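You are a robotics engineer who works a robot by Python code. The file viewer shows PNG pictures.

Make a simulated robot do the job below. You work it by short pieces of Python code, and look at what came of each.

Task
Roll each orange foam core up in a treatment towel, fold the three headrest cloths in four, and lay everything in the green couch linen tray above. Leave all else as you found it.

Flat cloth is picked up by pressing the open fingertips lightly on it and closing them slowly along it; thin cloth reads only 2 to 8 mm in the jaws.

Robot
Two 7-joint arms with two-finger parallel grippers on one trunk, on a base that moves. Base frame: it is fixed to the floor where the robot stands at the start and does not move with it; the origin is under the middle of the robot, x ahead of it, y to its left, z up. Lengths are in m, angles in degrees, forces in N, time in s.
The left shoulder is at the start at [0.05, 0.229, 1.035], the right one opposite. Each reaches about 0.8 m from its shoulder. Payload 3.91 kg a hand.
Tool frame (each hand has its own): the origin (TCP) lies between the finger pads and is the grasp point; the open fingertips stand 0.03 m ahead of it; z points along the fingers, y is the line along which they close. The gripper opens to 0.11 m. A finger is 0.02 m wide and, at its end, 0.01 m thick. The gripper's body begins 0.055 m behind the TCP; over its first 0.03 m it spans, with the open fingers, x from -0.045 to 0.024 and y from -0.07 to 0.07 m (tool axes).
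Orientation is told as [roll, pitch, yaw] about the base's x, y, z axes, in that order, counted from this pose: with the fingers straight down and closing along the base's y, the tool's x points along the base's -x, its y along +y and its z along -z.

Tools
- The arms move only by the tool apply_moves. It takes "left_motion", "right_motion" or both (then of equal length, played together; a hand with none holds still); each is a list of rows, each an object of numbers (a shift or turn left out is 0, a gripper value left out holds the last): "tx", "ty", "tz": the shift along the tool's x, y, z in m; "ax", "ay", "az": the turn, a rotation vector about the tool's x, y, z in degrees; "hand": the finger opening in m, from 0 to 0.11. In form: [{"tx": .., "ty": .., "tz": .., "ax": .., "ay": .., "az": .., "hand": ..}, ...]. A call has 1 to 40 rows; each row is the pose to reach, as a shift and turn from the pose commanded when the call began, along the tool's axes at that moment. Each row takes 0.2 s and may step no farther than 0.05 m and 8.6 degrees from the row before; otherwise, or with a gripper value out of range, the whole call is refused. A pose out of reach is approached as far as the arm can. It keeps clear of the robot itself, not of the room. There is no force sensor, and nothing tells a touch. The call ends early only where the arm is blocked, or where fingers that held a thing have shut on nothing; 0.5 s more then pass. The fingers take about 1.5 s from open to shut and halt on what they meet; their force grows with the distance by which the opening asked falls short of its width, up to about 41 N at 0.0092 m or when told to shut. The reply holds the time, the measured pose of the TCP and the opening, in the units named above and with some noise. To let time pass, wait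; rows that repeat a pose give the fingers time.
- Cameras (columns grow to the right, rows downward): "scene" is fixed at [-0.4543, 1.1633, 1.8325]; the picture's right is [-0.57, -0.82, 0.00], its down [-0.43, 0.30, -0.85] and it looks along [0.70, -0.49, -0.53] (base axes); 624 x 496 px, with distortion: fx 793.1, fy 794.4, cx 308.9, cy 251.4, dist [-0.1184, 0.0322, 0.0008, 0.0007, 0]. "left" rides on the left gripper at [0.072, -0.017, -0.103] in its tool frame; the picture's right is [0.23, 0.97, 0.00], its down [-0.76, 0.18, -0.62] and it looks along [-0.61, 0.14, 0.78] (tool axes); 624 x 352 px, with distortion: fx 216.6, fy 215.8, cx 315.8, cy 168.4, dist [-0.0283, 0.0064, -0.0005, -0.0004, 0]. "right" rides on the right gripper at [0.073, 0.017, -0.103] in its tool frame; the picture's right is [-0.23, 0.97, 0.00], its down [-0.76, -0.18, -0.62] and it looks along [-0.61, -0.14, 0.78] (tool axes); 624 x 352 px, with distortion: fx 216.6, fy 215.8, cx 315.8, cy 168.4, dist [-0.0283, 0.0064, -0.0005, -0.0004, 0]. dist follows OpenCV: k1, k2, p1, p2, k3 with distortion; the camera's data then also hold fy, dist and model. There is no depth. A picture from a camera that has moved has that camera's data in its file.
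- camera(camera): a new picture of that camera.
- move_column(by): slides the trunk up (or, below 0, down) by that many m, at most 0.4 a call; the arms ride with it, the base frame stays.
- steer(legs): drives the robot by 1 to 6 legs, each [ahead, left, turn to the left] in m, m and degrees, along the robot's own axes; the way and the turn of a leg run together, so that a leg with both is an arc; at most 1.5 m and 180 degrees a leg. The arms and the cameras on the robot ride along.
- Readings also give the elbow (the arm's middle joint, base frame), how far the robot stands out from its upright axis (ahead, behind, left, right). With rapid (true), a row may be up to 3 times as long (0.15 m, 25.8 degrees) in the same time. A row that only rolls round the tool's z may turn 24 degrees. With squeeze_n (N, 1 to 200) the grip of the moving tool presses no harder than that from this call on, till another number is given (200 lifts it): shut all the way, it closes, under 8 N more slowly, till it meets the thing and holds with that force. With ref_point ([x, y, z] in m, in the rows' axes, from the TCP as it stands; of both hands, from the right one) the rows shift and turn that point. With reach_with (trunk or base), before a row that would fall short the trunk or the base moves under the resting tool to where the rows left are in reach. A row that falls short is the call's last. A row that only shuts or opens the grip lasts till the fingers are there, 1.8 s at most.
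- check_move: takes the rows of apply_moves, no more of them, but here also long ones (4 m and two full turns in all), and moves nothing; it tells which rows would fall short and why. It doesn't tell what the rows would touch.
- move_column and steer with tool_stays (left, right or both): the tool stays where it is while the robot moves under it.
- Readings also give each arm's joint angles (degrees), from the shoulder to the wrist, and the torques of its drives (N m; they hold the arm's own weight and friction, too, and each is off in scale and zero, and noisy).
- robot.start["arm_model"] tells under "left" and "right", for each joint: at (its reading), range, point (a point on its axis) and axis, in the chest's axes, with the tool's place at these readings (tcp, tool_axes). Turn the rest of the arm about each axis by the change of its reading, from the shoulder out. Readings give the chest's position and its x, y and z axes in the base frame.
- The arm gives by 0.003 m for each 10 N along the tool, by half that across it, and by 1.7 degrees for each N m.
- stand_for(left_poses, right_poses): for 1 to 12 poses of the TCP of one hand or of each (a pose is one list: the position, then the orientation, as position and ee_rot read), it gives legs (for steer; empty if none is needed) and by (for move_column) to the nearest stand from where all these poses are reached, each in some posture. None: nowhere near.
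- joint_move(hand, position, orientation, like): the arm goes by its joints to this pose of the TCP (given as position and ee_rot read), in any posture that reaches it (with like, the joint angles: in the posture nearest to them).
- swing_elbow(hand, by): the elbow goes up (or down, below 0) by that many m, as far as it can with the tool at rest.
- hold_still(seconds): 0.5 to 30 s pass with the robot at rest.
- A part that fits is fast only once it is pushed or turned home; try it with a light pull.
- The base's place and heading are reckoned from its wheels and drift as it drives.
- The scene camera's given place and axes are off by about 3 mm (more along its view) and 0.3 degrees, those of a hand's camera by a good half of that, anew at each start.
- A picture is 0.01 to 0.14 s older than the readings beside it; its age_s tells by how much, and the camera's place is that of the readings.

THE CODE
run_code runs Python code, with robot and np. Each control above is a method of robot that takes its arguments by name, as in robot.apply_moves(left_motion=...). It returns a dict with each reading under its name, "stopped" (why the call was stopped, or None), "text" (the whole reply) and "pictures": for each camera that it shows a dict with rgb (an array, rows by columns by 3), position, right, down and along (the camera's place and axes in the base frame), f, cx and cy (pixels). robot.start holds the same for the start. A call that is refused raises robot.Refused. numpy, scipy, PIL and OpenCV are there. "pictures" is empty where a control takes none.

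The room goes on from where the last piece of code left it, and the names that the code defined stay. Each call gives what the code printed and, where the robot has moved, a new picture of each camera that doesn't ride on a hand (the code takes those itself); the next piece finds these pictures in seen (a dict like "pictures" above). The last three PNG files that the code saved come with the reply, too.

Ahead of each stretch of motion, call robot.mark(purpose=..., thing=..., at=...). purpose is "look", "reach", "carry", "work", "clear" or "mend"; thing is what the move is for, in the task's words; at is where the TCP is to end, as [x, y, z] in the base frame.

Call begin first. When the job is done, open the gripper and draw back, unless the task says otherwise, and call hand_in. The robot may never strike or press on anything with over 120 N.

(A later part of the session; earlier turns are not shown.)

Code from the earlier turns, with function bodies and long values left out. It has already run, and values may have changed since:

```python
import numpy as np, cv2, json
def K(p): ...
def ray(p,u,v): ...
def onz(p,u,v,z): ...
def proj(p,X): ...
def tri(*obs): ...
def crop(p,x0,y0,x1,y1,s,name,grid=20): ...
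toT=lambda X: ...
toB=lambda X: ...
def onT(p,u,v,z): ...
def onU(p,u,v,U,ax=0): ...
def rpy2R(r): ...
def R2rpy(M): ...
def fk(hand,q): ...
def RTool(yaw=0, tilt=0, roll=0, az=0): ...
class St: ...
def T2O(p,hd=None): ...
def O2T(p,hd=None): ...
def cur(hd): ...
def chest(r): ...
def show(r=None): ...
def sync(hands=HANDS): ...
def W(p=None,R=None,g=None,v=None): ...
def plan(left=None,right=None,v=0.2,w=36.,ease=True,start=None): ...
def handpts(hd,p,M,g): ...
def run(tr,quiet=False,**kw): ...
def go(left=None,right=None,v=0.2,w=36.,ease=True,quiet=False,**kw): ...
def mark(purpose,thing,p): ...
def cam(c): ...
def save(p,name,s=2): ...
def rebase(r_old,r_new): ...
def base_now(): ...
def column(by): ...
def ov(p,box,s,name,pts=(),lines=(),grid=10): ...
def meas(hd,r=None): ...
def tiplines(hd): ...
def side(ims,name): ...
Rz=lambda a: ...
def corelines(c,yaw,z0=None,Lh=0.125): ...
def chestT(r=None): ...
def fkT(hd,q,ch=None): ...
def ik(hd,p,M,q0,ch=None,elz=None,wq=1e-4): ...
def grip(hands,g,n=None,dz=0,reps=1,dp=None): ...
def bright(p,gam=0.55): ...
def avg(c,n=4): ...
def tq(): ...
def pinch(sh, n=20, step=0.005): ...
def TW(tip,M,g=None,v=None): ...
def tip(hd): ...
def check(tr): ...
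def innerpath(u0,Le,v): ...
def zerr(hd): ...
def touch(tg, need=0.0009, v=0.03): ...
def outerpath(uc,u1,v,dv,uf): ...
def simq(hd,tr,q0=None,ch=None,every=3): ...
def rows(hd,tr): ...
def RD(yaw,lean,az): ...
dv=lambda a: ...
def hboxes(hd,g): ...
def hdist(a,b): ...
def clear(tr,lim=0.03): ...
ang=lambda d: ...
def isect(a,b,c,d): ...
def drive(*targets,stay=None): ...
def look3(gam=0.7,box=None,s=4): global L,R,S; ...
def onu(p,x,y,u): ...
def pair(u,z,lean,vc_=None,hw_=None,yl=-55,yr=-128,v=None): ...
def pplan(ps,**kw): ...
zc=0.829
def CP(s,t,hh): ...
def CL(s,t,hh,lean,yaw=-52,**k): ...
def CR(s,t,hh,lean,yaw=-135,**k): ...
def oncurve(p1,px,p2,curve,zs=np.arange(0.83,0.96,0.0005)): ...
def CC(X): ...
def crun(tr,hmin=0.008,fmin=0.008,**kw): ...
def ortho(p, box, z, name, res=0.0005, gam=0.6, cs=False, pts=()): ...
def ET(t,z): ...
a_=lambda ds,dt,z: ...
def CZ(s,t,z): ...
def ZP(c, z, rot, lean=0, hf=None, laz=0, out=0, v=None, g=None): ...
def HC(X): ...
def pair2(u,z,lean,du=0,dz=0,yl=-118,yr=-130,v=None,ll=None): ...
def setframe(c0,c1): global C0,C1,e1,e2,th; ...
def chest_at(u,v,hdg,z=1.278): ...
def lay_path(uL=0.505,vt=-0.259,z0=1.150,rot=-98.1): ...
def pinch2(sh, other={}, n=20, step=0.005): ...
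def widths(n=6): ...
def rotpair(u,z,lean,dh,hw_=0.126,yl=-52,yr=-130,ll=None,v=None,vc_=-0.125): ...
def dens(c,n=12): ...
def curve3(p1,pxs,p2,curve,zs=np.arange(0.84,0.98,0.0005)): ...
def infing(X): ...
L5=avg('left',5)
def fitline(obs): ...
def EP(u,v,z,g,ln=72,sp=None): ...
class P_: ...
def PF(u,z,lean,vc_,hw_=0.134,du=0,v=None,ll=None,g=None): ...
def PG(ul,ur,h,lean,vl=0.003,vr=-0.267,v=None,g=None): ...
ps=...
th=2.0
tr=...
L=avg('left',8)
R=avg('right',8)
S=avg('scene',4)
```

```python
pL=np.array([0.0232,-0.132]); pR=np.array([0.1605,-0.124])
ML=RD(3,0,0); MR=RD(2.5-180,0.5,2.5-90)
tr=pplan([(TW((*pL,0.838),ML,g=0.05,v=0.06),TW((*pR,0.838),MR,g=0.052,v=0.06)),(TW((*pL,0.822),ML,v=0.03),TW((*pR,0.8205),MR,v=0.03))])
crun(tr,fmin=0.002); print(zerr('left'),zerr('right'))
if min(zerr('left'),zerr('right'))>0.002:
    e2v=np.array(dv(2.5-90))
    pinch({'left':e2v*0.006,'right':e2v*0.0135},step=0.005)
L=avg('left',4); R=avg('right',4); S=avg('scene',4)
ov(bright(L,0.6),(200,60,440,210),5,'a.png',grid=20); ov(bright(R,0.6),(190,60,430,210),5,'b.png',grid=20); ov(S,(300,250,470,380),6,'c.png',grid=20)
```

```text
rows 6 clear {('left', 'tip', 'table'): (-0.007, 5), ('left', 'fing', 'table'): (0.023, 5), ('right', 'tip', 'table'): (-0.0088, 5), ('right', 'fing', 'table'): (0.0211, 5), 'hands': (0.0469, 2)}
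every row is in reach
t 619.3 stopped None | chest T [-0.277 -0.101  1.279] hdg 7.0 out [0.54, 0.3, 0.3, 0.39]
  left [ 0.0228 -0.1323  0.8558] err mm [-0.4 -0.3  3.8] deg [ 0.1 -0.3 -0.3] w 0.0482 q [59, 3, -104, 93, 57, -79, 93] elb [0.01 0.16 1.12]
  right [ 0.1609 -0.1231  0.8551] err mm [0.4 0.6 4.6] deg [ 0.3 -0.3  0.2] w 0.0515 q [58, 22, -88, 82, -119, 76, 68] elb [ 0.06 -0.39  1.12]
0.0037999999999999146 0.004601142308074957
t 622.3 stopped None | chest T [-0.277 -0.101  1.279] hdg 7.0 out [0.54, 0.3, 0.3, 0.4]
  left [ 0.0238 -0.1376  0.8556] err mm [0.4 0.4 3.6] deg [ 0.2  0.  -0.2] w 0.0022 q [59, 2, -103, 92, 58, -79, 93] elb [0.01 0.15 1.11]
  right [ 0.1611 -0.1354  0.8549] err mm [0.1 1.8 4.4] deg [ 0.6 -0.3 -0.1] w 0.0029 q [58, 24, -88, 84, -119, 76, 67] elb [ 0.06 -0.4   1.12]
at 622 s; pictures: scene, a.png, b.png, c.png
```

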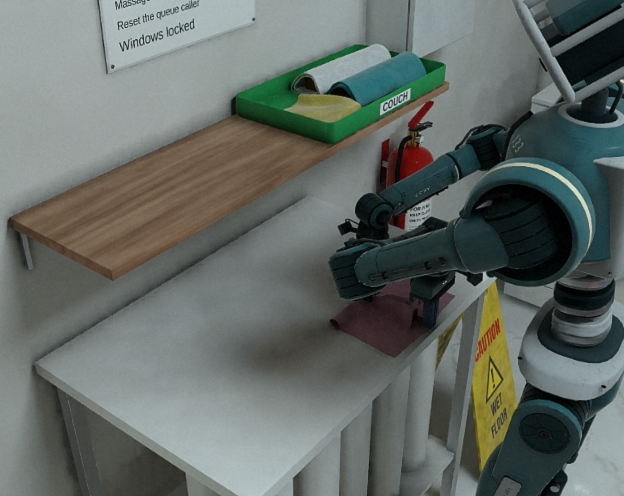

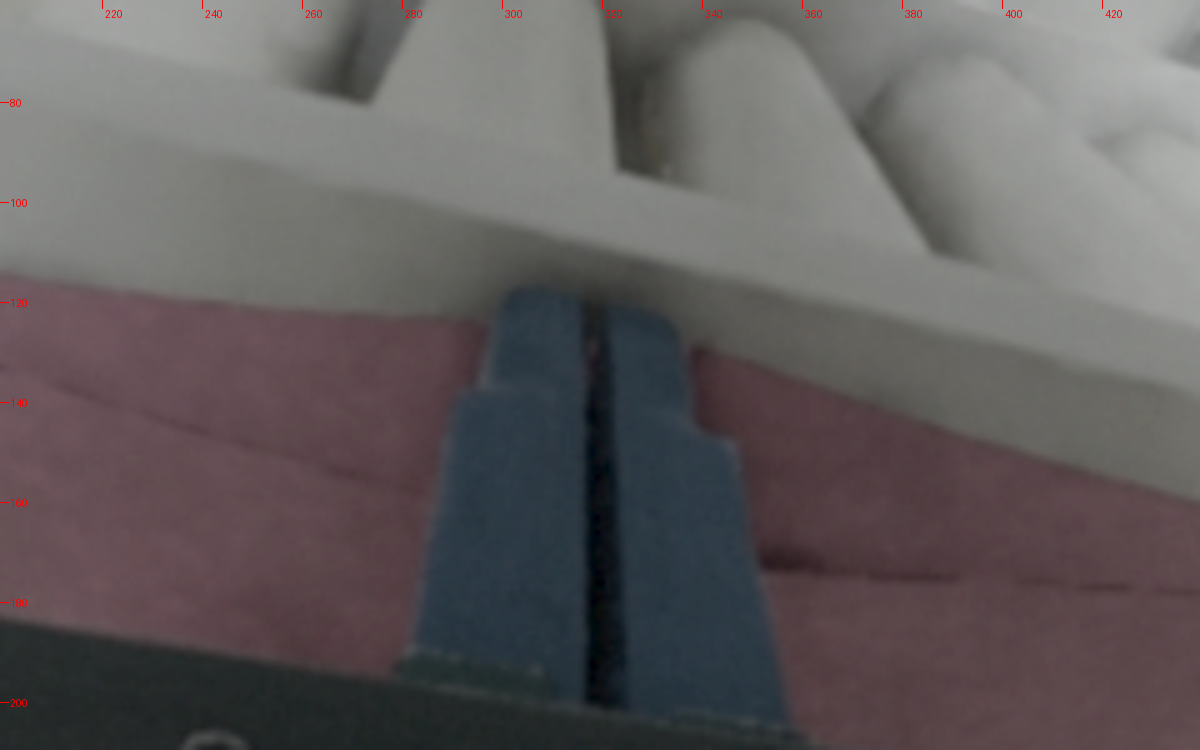

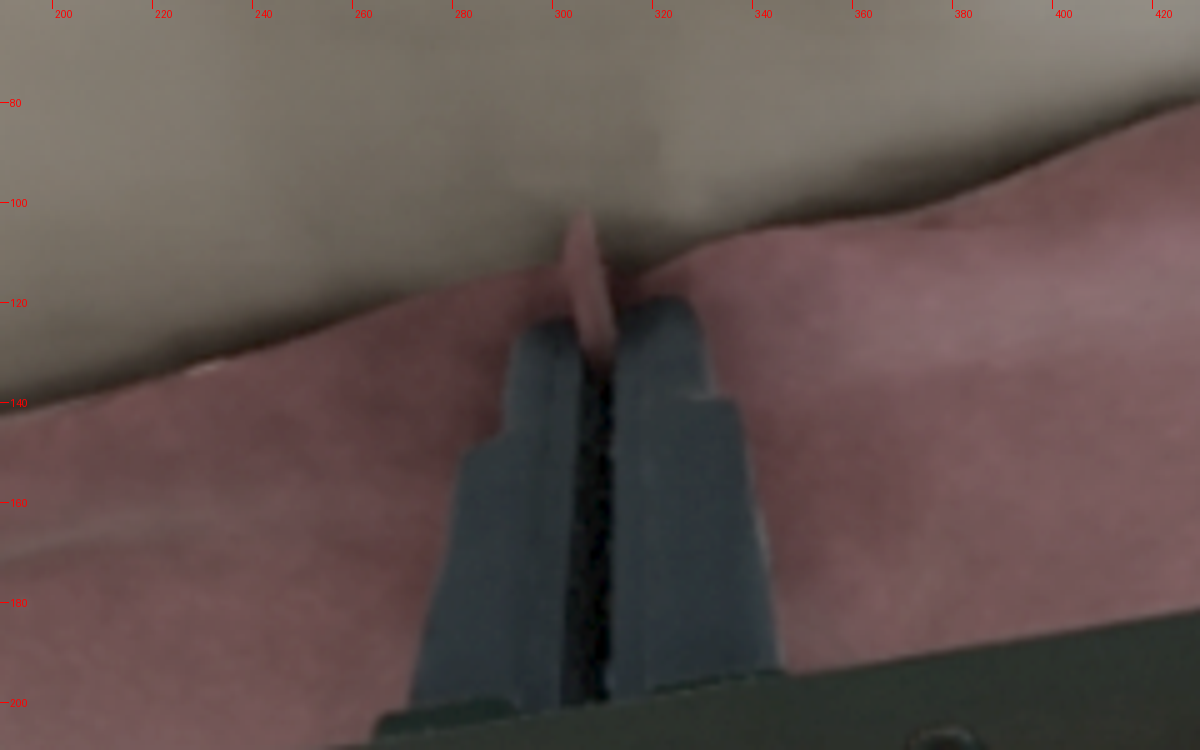

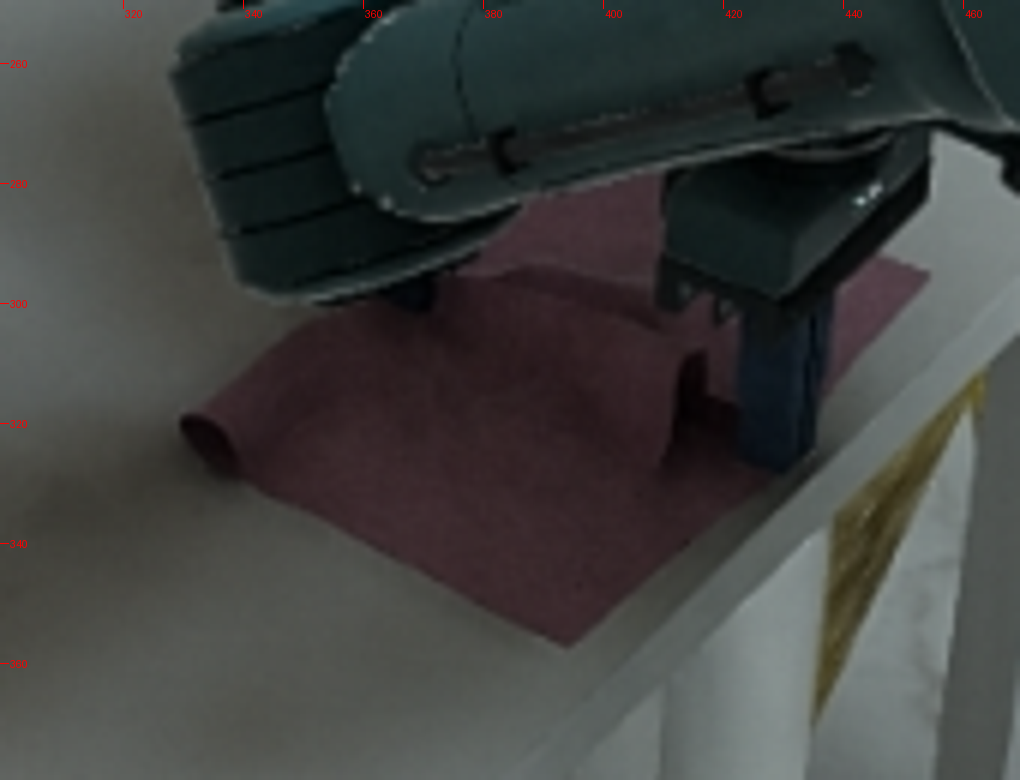

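```python
tl,trr=tip('left')[:2],tip('right')[:2]
ctr=(tl+trr)/2; half=np.linalg.norm(trr-tl)/2; az0=float(np.degrees(np.arctan2(*(trr-tl)[::-1]))); th=2.7; print(ctr,half,az0)
mark('work','pink headrest cloth, second fold',(*ctr,1.05))
tr=pplan([ZP(ctr,0.84,0,v=0.05),ZP(ctr,0.90,0),ZP(ctr,0.955,-2),ZP(ctr+[0.003,-0.012],1.02,-16)],v=0.09,w=30)
crun(tr,fmin=0.002)
look3(box=(300,140,500,360))
```

```text
[ 0.0923 -0.1377] 0.06881403988592925 0.21112662626139622
rows 14 clear {('left', 'tip', 'table'): (-0.0037, 0), ('left', 'fing', 'table'): (0.0263, 0), ('right', 'tip', 'table'): (-0.0048, 0), ('right', 'fing', 'table'): (0.0251, 0), 'hands': (0.0468, 11)}
every row is in reach
t 625.6 stopped None | chest T [-0.276 -0.101  1.278] hdg 7.0 out [0.53, 0.3, 0.3, 0.46]
  left [ 0.0286 -0.1303  1.0492] err mm [-0.4  0.7 -0.8] deg [-0.1 -0.2  0.1] w 0.0022 q [77, 4, -87, 109, 78, -96, 84] elb [0.05 0.17 1.21]
  right [ 0.1617 -0.1687  1.0497] err mm [ 0.3 -0.2 -0.3] deg [ 0.1 -0.2  0.2] w 0.0029 q [72, 35, -75, 104, -103, 98, 87] elb [ 0.07 -0.45  1.2 ]
at 626 s; pictures: scene, a.png, b.png, c.png
```

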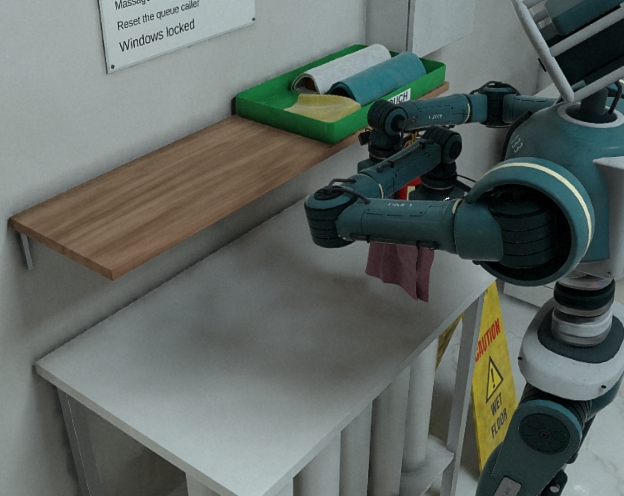

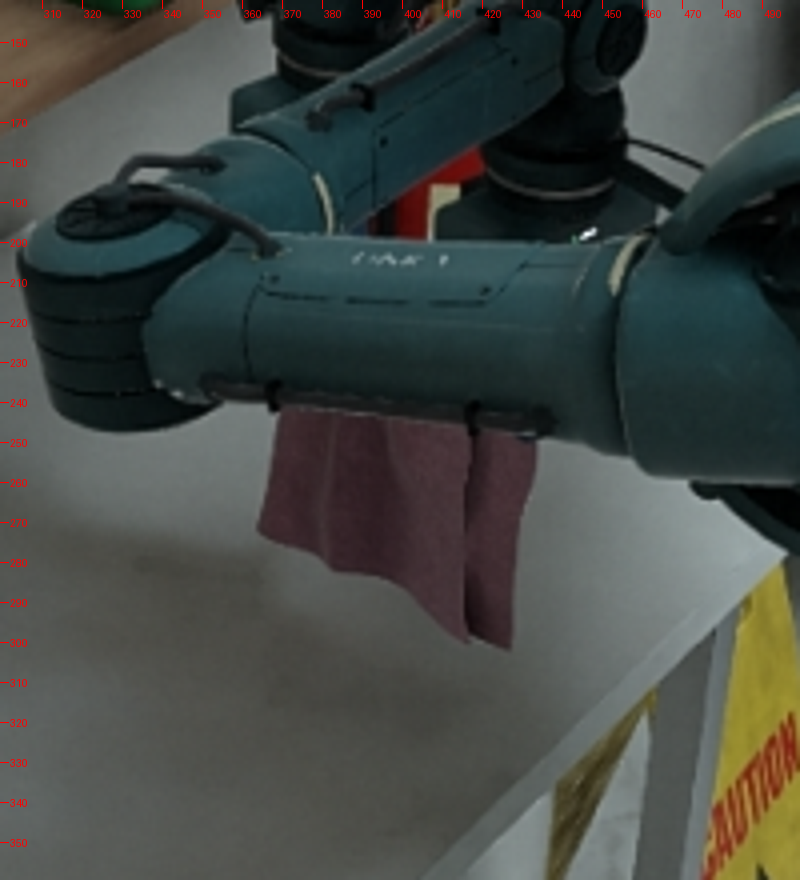

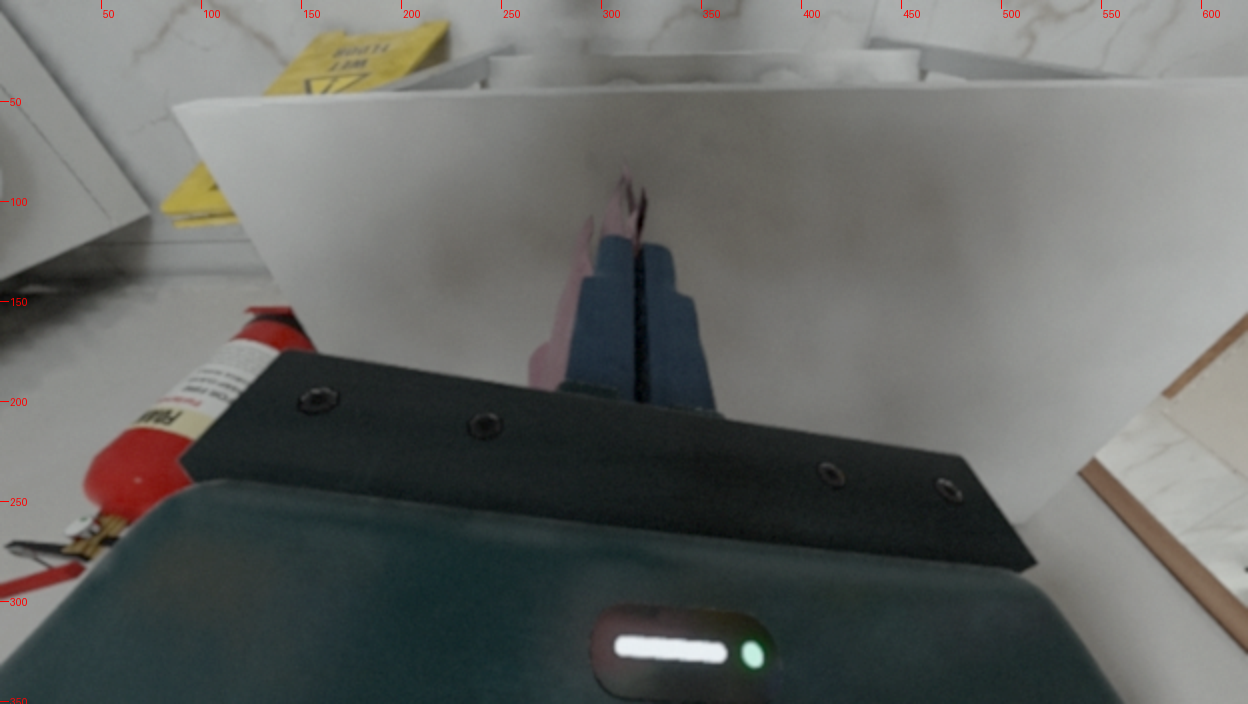

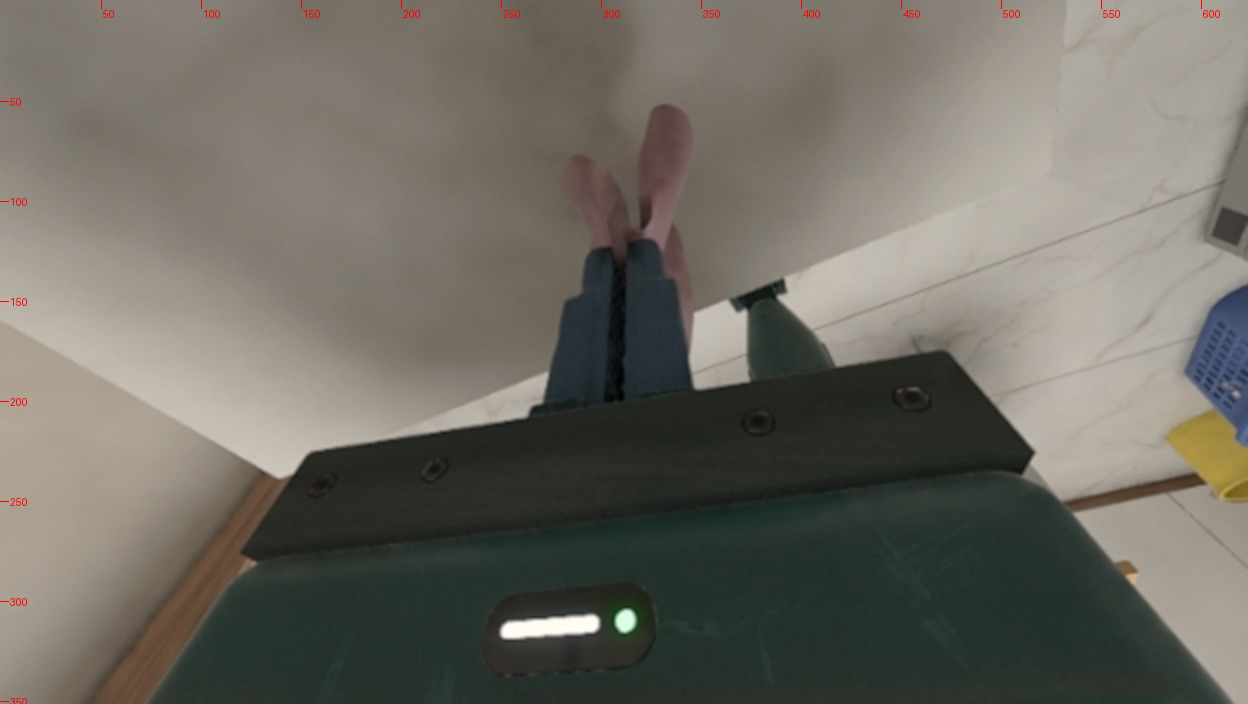

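```python
vt=-0.246
mark('carry','pink headrest cloth, to the tray',(0.345,vt,1.225))
c,h0=base_now(); drive((c[0],c[1],-9.4)); h1=base_now()[1]
cn=(tip('left')[:2]+tip('right')[:2])/2; rot_now=-16+(h1-h0); rf=-90-az0-1.0; print(cn,rot_now,rf)
tr=pplan([ZP(cn+[.045,.0],1.135,rot_now-22,13),ZP((0.18,-0.26),1.27,rf+7,29,out=1),ZP((0.27,-0.255),1.355,rf,44,out=1,hf=0.068),ZP((0.34,vt),1.365,rf,51,out=1,hf=0.067),ZP((0.46,vt),1.365,rf,60,out=1,hf=0.0665)],v=0.13,w=30)
crun(tr)
look3(box=(200,0,480,170))
```

```text
legs [[0.0, 0.0, -16.399]]
t 627.4 stopped None | chest T [-0.276 -0.101  1.278] hdg -9.6 out [0.53, 0.3, 0.3, 0.46]
  left [ 0.0075 -0.2167  1.0493] err mm [0. 0. 0.] deg [-0. -0.  0.] w 0.0022 q [77, 4, -87, 109, 78, -96, 84] elb [0.11 0.06 1.21]
  right [ 0.123  -0.2952  1.05  ] err mm [0. 0. 0.] deg [0. 0. 0.] w 0.0029 q [72, 34, -75, 104, -103, 98, 87] elb [-0.04 -0.54  1.2 ]
[ 0.0653 -0.256 ] -32.613236667954794 -91.21112662626139
rows 25 clear {'hands': (0.0458, 6)}
every row is in reach
t 633.0 stopped None | chest T [-0.276 -0.102  1.279] hdg -9.6 out [0.78, 0.3, 0.3, 0.33]
  left [ 0.435  -0.1799  1.3804] err mm [-0.2 -1.   0.4] deg [ 0.1  0.2 -0.2] w 0.0022 q [111, 1, -90, 45, 56, -69, -31] elb [0.09 0.05 1.39]
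  right [ 0.4325 -0.3135  1.3798] err mm [-0.3 -0.5 -0.2] deg [0.2 0.  0.2] w 0.0029 q [100, 8, -64, 43, -127, 61, 113] elb [ 0.03 -0.41  1.34]
at 633 s; pictures: scene, a.png, b.png, c.png
```

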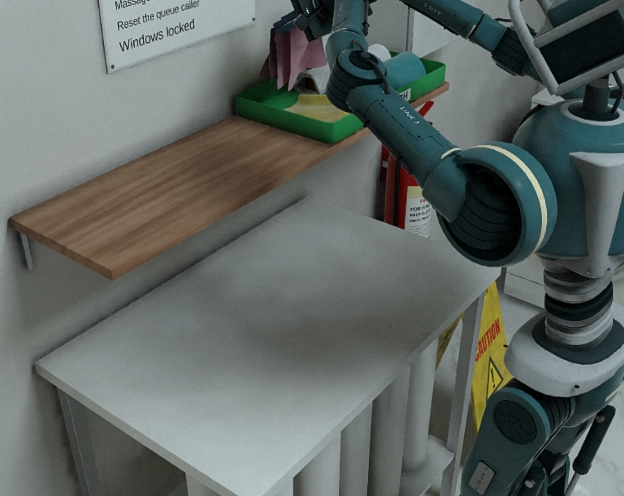

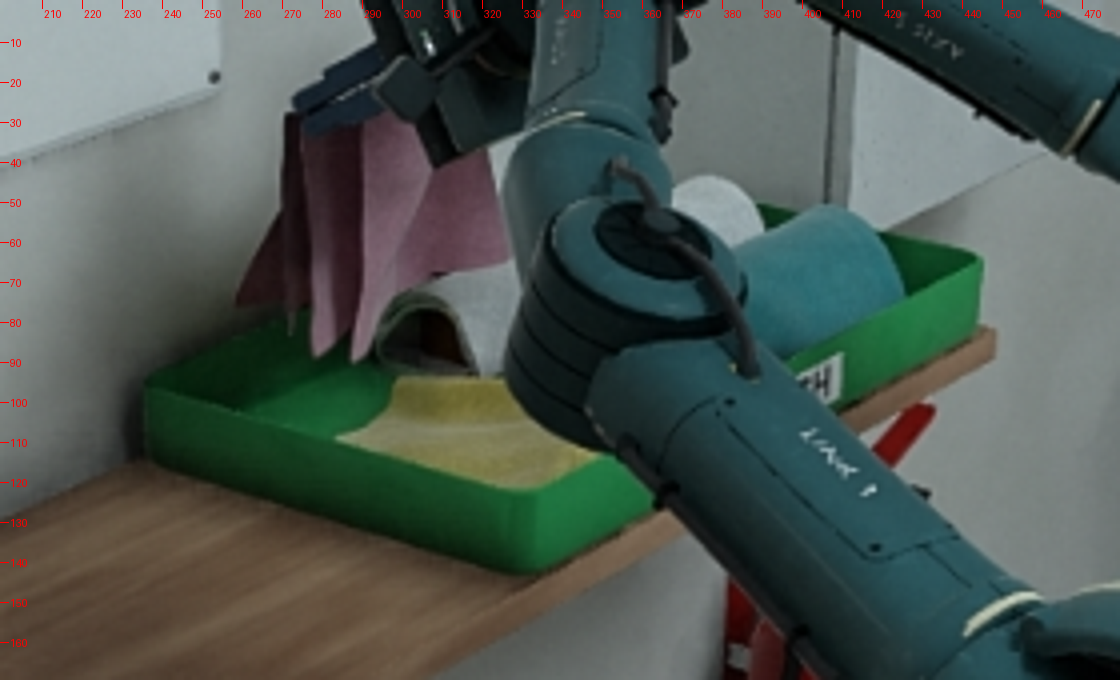

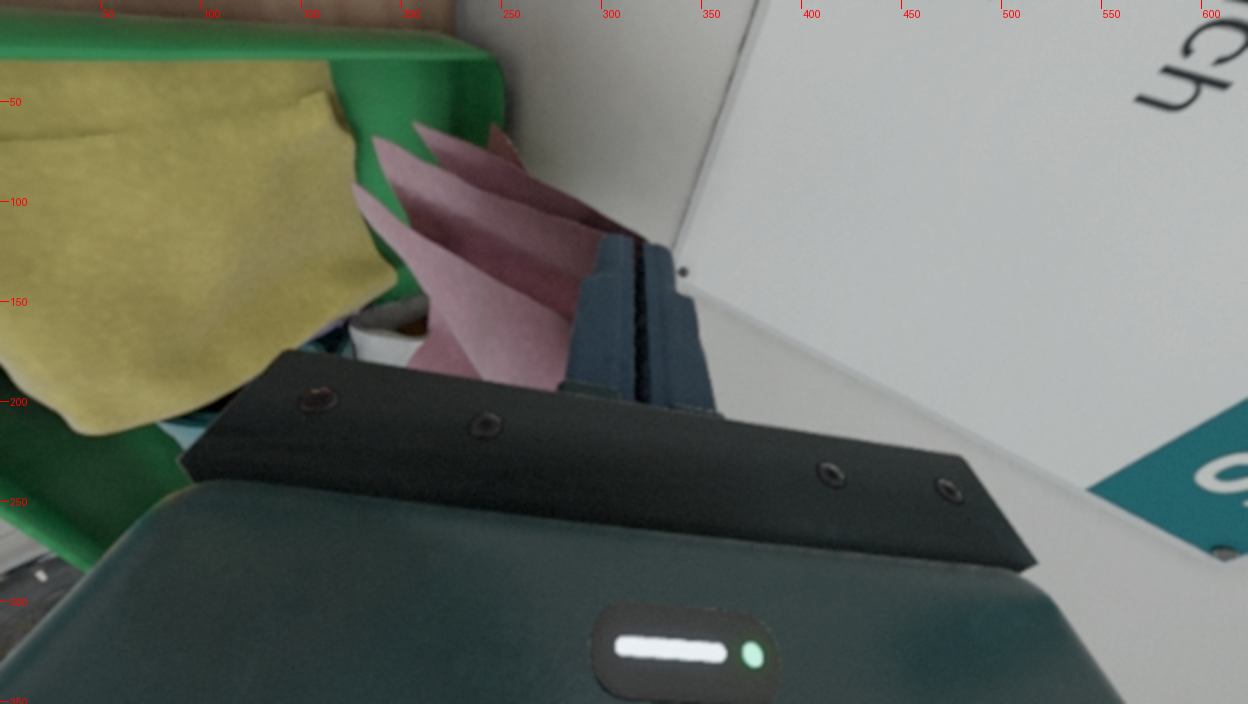

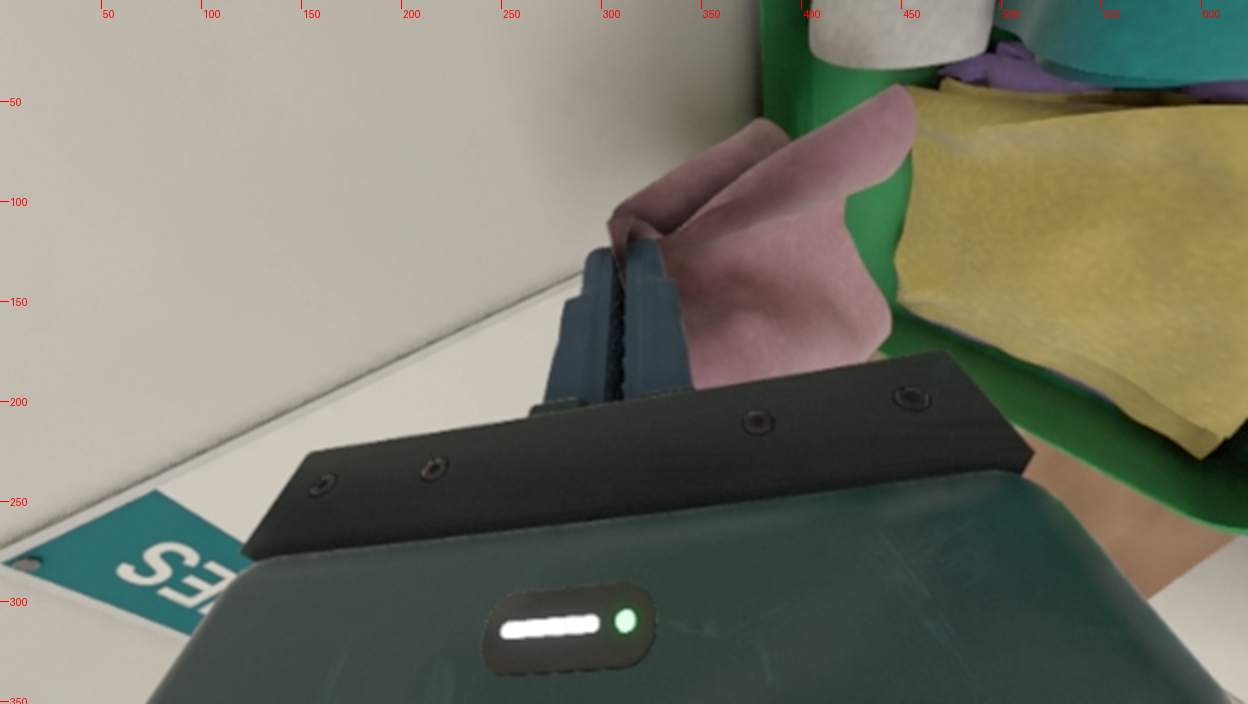

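```python
L=avg('left',6); R=avg('right',6); S=avg('scene',6)
ov(bright(S,0.7),(245,10,365,130),9,'a.png',grid=10); ov(bright(L,0.7),(140,10,340,200),5,'b.png',grid=20); ov(bright(R,0.7),(290,0,624,240),4,'c.png',grid=20)
print('rim inner top (L):',[onz(L,*p,1.197).round(3).tolist() for p in [(5,30),(80,30),(160,29),(235,28)]])
print('roll ends (R):',[onz(R,*p,1.2).round(3).tolist() for p in [(440,34),(570,42)]])
```

```text
rim inner top (L): [[0.376, -0.165, 1.197], [0.409, -0.164, 1.197], [0.464, -0.162, 1.197], [0.548, -0.159, 1.197]]
roll ends (R): [[0.489, -0.333, 1.2], [0.395, -0.331, 1.2]]
at 634 s; pictures: a.png, b.png, c.png
```

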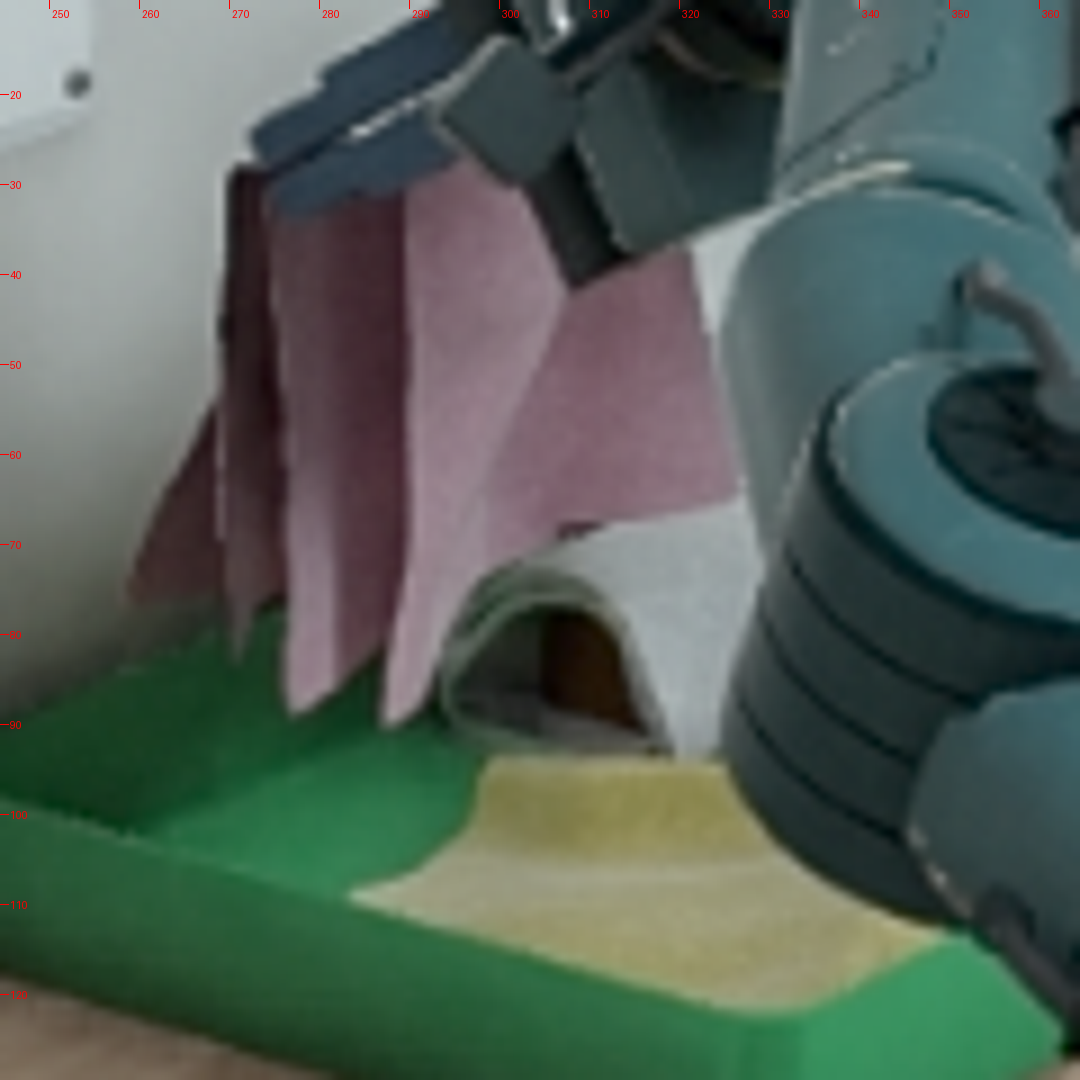

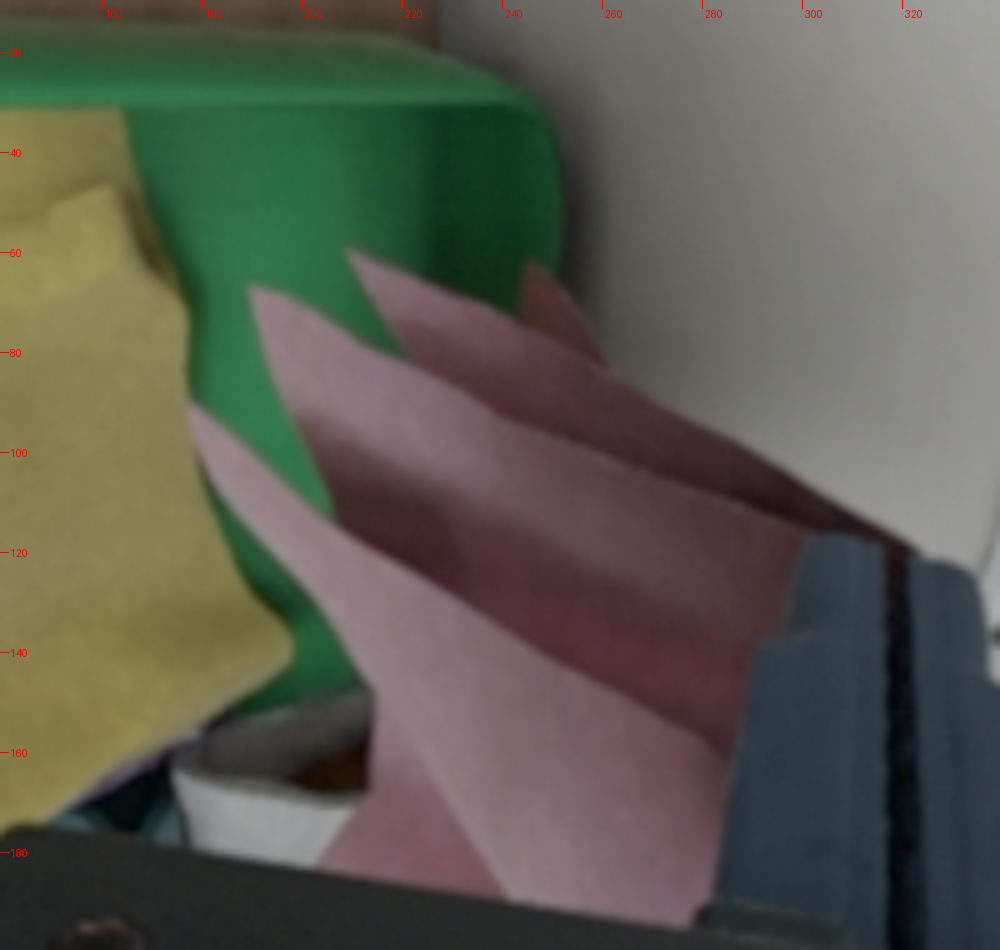

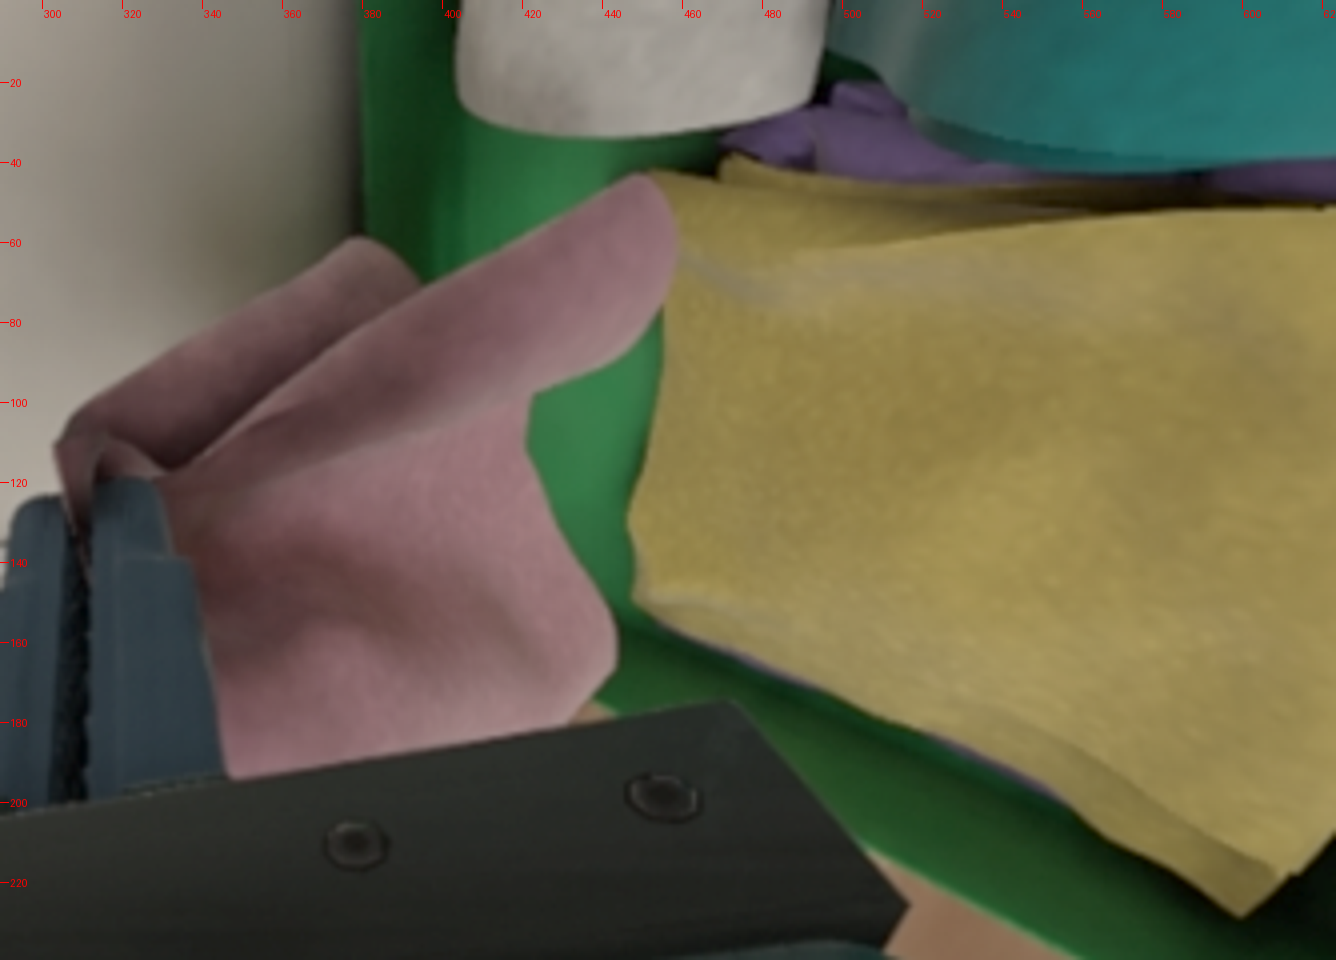

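```python
for n,a,b in [('c1',(177,89),(287.5,90)),('c2',(189.5,66),(277,89)),('c3',(209,59),(271,83.5)),('c4',(246,62),(258.5,76.5))]: print(n,tri((L,*a),(S,*b)))
print('fold end near',tri((R,452,45),(S,326,64.5)))
for z in (1.225,1.235): print(z,onz(R,450,43,z).round(3),onz(R,379,59,z).round(3))
print('yellow far right',tri((L,198,139),(R,452,43)),tri((L,198,139),(S,298.5,93.5)))
print('yellow front-left',tri((R,600,229),(L5 if False else R,600,229)) if False else '', onz(R,600,229,1.165).round(3))
print('yellow right mid', [onz(R,560,53,z).round(3).tolist() for z in (1.17,1.185,1.2)], [onz(L,100,210,z).round(3).tolist() for z in (1.17,1.185,1.2)])
```

```text
c1 (array([ 0.4485, -0.2037,  1.2274]), [0.0044, 0.0044])
c2 (array([ 0.4584, -0.1814,  1.2343]), [0.0036, 0.0036])
c3 (array([ 0.4665, -0.1713,  1.2484]), [0.0038, 0.0038])
c4 (array([ 0.5019, -0.1732,  1.2563]), [0.003, 0.003])
fold end near (array([ 0.4416, -0.3401,  1.2502]), [0.0014, 0.0014])
1.225 [ 0.461 -0.333  1.225] [ 0.546 -0.312  1.225]
1.235 [ 0.455 -0.336  1.235] [ 0.535 -0.316  1.235]
yellow far right (array([ 0.5058, -0.3145,  1.1632]), [0.0058, 0.0058]) (array([ 0.5012, -0.3091,  1.1753]), [0.004, 0.004])
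yellow front-left  [ 0.322 -0.17   1.165]
yellow right mid [[0.405, -0.315, 1.17], [0.401, -0.32, 1.185], [0.397, -0.324, 1.2]] [[0.376, -0.354, 1.17], [0.374, -0.339, 1.185], [0.371, -0.324, 1.2]]
at 634 s; pictures: none, as the robot has not moved
```

```python
def ZT(u,v_,z,lean,dz=0.0,hf=0.0665,**k):
    a,b=ZP((u,v_),z,rf,lean,hf=hf,out=1,**k); a['p']=a['p']-[0,0,dz]; b['p']=b['p']+[0,0,dz]; return a,b
ps=[ZT(0.503,-0.239,1.36,62,v=0.07),ZT(0.508,-0.239,1.31,62,v=0.06),ZT(0.508,-0.240,1.279,62,v=0.05)]
tr=pplan(ps,v=0.07,w=25); crun(tr,fmin=0.002,quiet=True)
L=avg('left',3); R=avg('right',3); S=avg('scene',3)
ov(bright(S,0.7),(225,20,365,140),8,'a.png',grid=10); ov(bright(L,0.7),(60,0,360,200),4,'b.png',grid=20); ov(bright(R,0.7),(290,0,624,240),4,'c.png',grid=20)
```

```text
rows 12 clear {'hands': (0.0459, 0)}
right hand would fall short: row 4, 5 (row 4: the arm is stretched; short by 0.007 m and 1.0 degrees; another posture of the arm reaches the last pose; with reach_with the robot looks for a place from which the rows are in reach)
Traceback (most recent call last):
  File "code237", line 4, in <module>
    tr=pplan(ps,v=0.07,w=25); crun(tr,fmin=0.002,quiet=True)
                              ~~~~^^^^^^^^^^^^^^^^^^^^^^^^^^
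  File "code103", line 2, in crun
    if not check(tr): raise RuntimeError('not in reach')
                      ^^^^^^^^^^^^^^^^^^^^^^^^^^^^^^^^^^
RuntimeError: not in reach
at 634 s; pictures: scene
```

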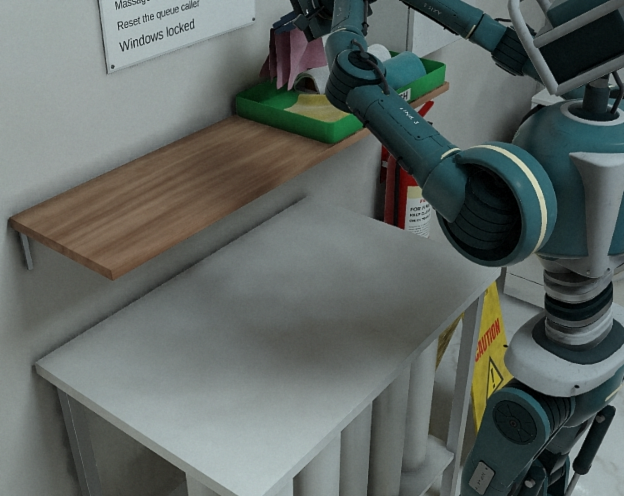

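```python
ps=[ZT(0.489,-0.239,1.348,62,v=0.07),ZT(0.502,-0.239,1.31,62,v=0.06),ZT(0.506,-0.240,1.279,62,v=0.05)]
tr=pplan(ps,v=0.07,w=25); crun(tr,fmin=0.002)
L=avg('left',3); R=avg('right',3); S=avg('scene',3)
ov(bright(S,0.7),(225,20,365,140),8,'a.png',grid=10); ov(bright(L,0.7),(60,0,360,200),4,'b.png',grid=20); ov(bright(R,0.7),(290,0,624,240),4,'c.png',grid=20)
```

```text
rows 10 clear {'hands': (0.0459, 0)}
every row is in reach
t 636.4 stopped None | chest T [-0.276 -0.101  1.279] hdg -9.6 out [0.83, 0.3, 0.3, 0.3]
  left [ 0.481  -0.1731  1.2934] err mm [ 0.3 -0.1  0.3] deg [0.1 0.1 0.1] w 0.0022 q [103, 0, -96, 40, 51, -58, -26] elb [0.11 0.05 1.35]
  right [ 0.4781 -0.3071  1.2927] err mm [-0.3 -0.1 -0.4] deg [-0.  -0.2 -0.3] w 0.0029 q [94, 2, -66, 30, -130, 46, 111] elb [ 0.04 -0.38  1.31]
at 637 s; pictures: scene, a.png, b.png, c.png
```

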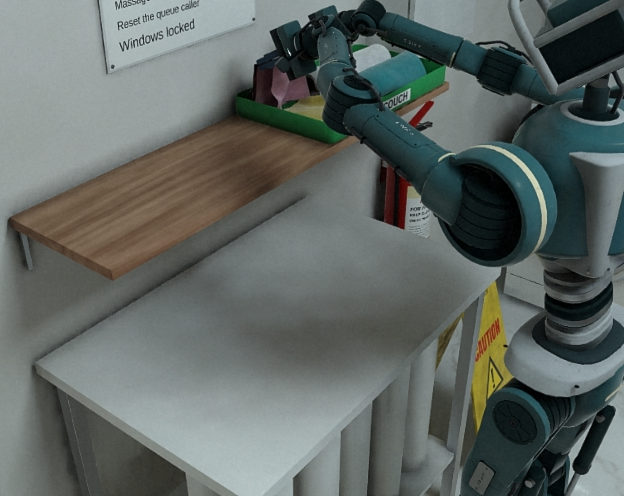

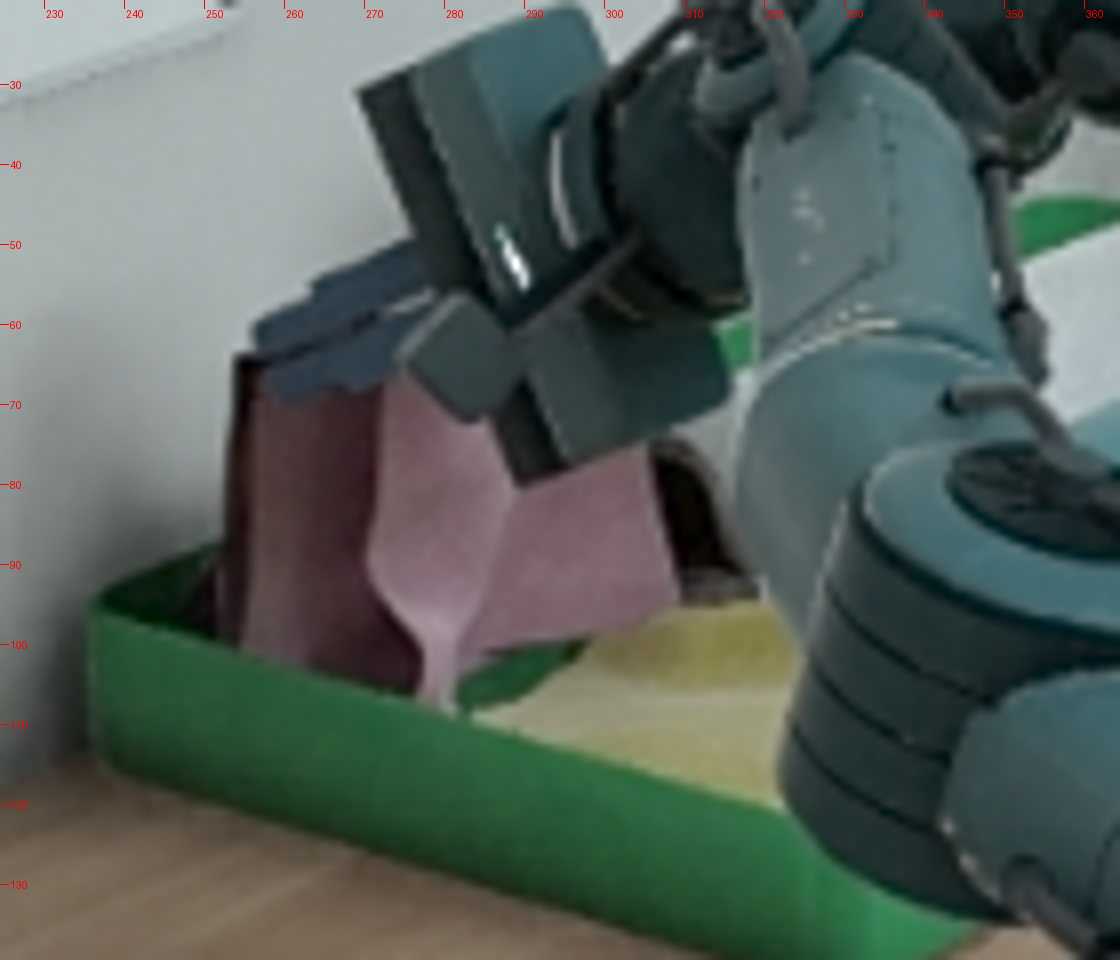

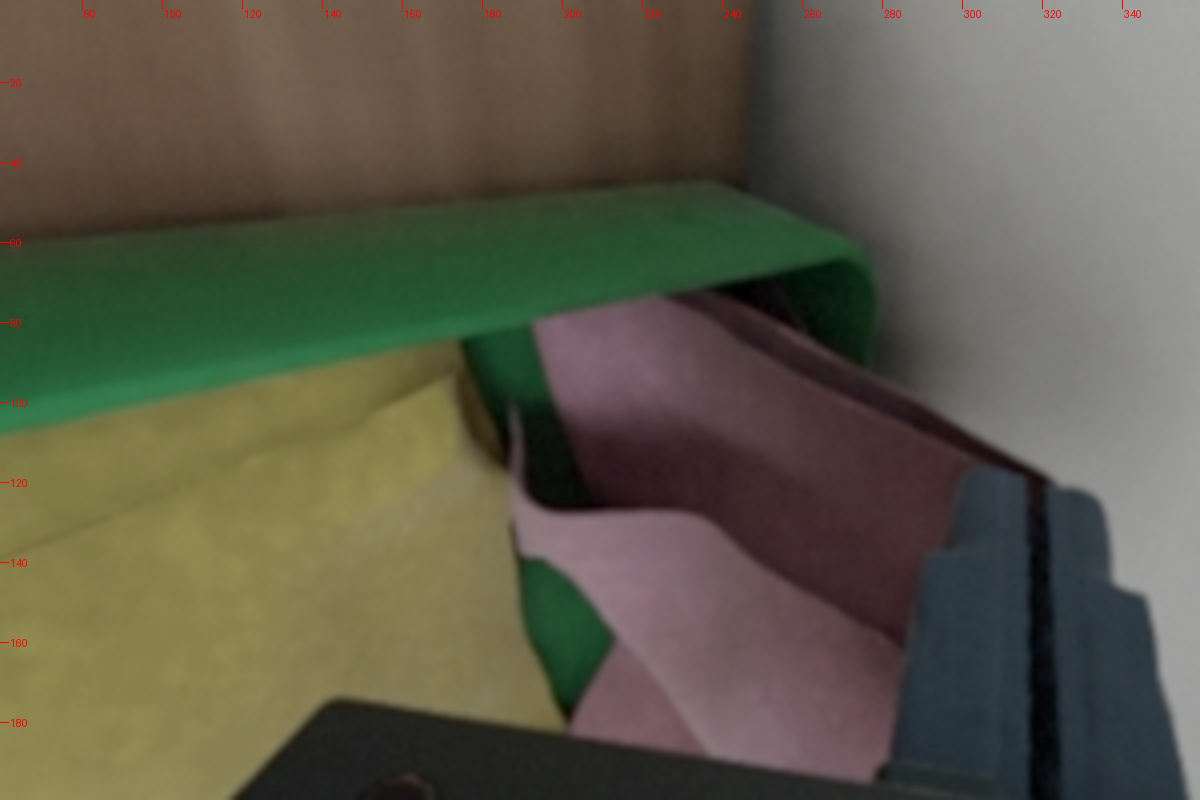

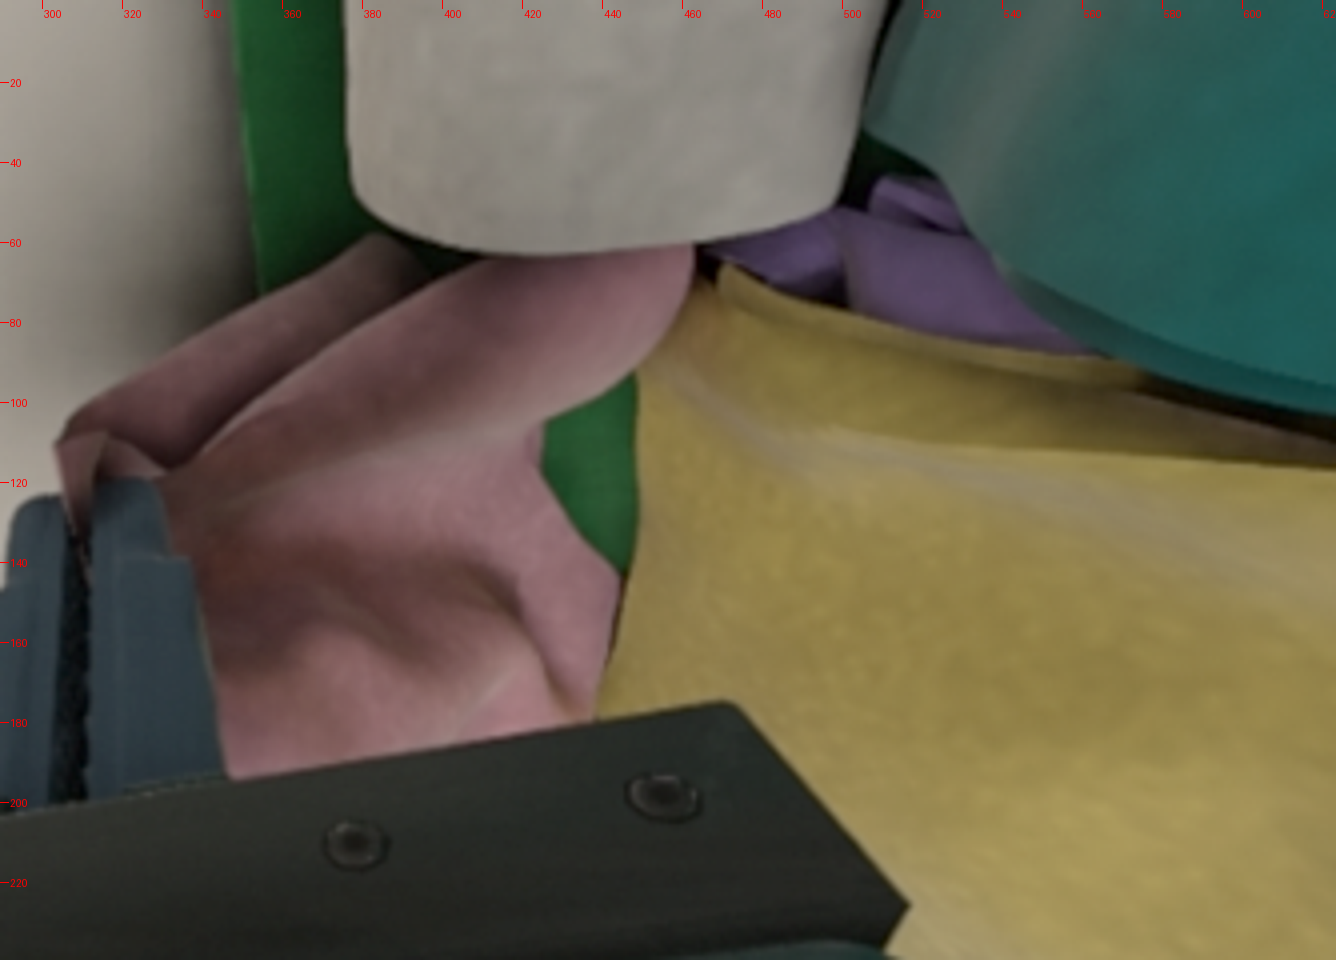

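```python
ps=[ZT(0.47,-0.241,1.284,56),ZT(0.43,-0.243,1.271,48,0.002),ZT(0.396,-0.245,1.247,39,0.005),ZT(0.374,-0.2465,1.22,31,0.008),ZT(0.362,-0.247,1.197,26,0.011,v=0.05)]
tr=pplan(ps,v=0.07,w=25); crun(tr,fmin=0.002)
L=avg('left',3); R=avg('right',3); S=avg('scene',3)
ov(bright(S,0.7),(225,20,385,150),7,'a.png',grid=10); ov(bright(L,0.7),(220,60,540,230),4,'b.png',grid=20); ov(bright(R,0.7),(120,30,420,230),4,'c.png',grid=20)
```

```text
rows 15 clear {('left', 'tip', 'trayL'): (0.0022, 13), ('left', 'fing', 'trayL'): (0.0086, 14), 'hands': (0.0459, 0)}
every row is in reach
t 640.2 stopped None | chest T [-0.276 -0.101  1.279] hdg -9.6 out [0.7, 0.3, 0.31, 0.36]
  left [ 0.3506 -0.1801  1.213 ] err mm [ 0.6 -0.1  0. ] deg [-0.1 -0.1 -0.2] w 0.0022 q [100, 6, -87, 59, 74, -86, -27] elb [0.11 0.08 1.34]
  right [ 0.3483 -0.3141  1.2348] err mm [ 0.6 -0.1 -0.2] deg [0.1 0.2 0. ] w 0.0029 q [92, 14, -66, 55, -115, 88, 116] elb [ 0.03 -0.44  1.3 ]
at 640 s; pictures: scene, a.png, b.png, c.png
```

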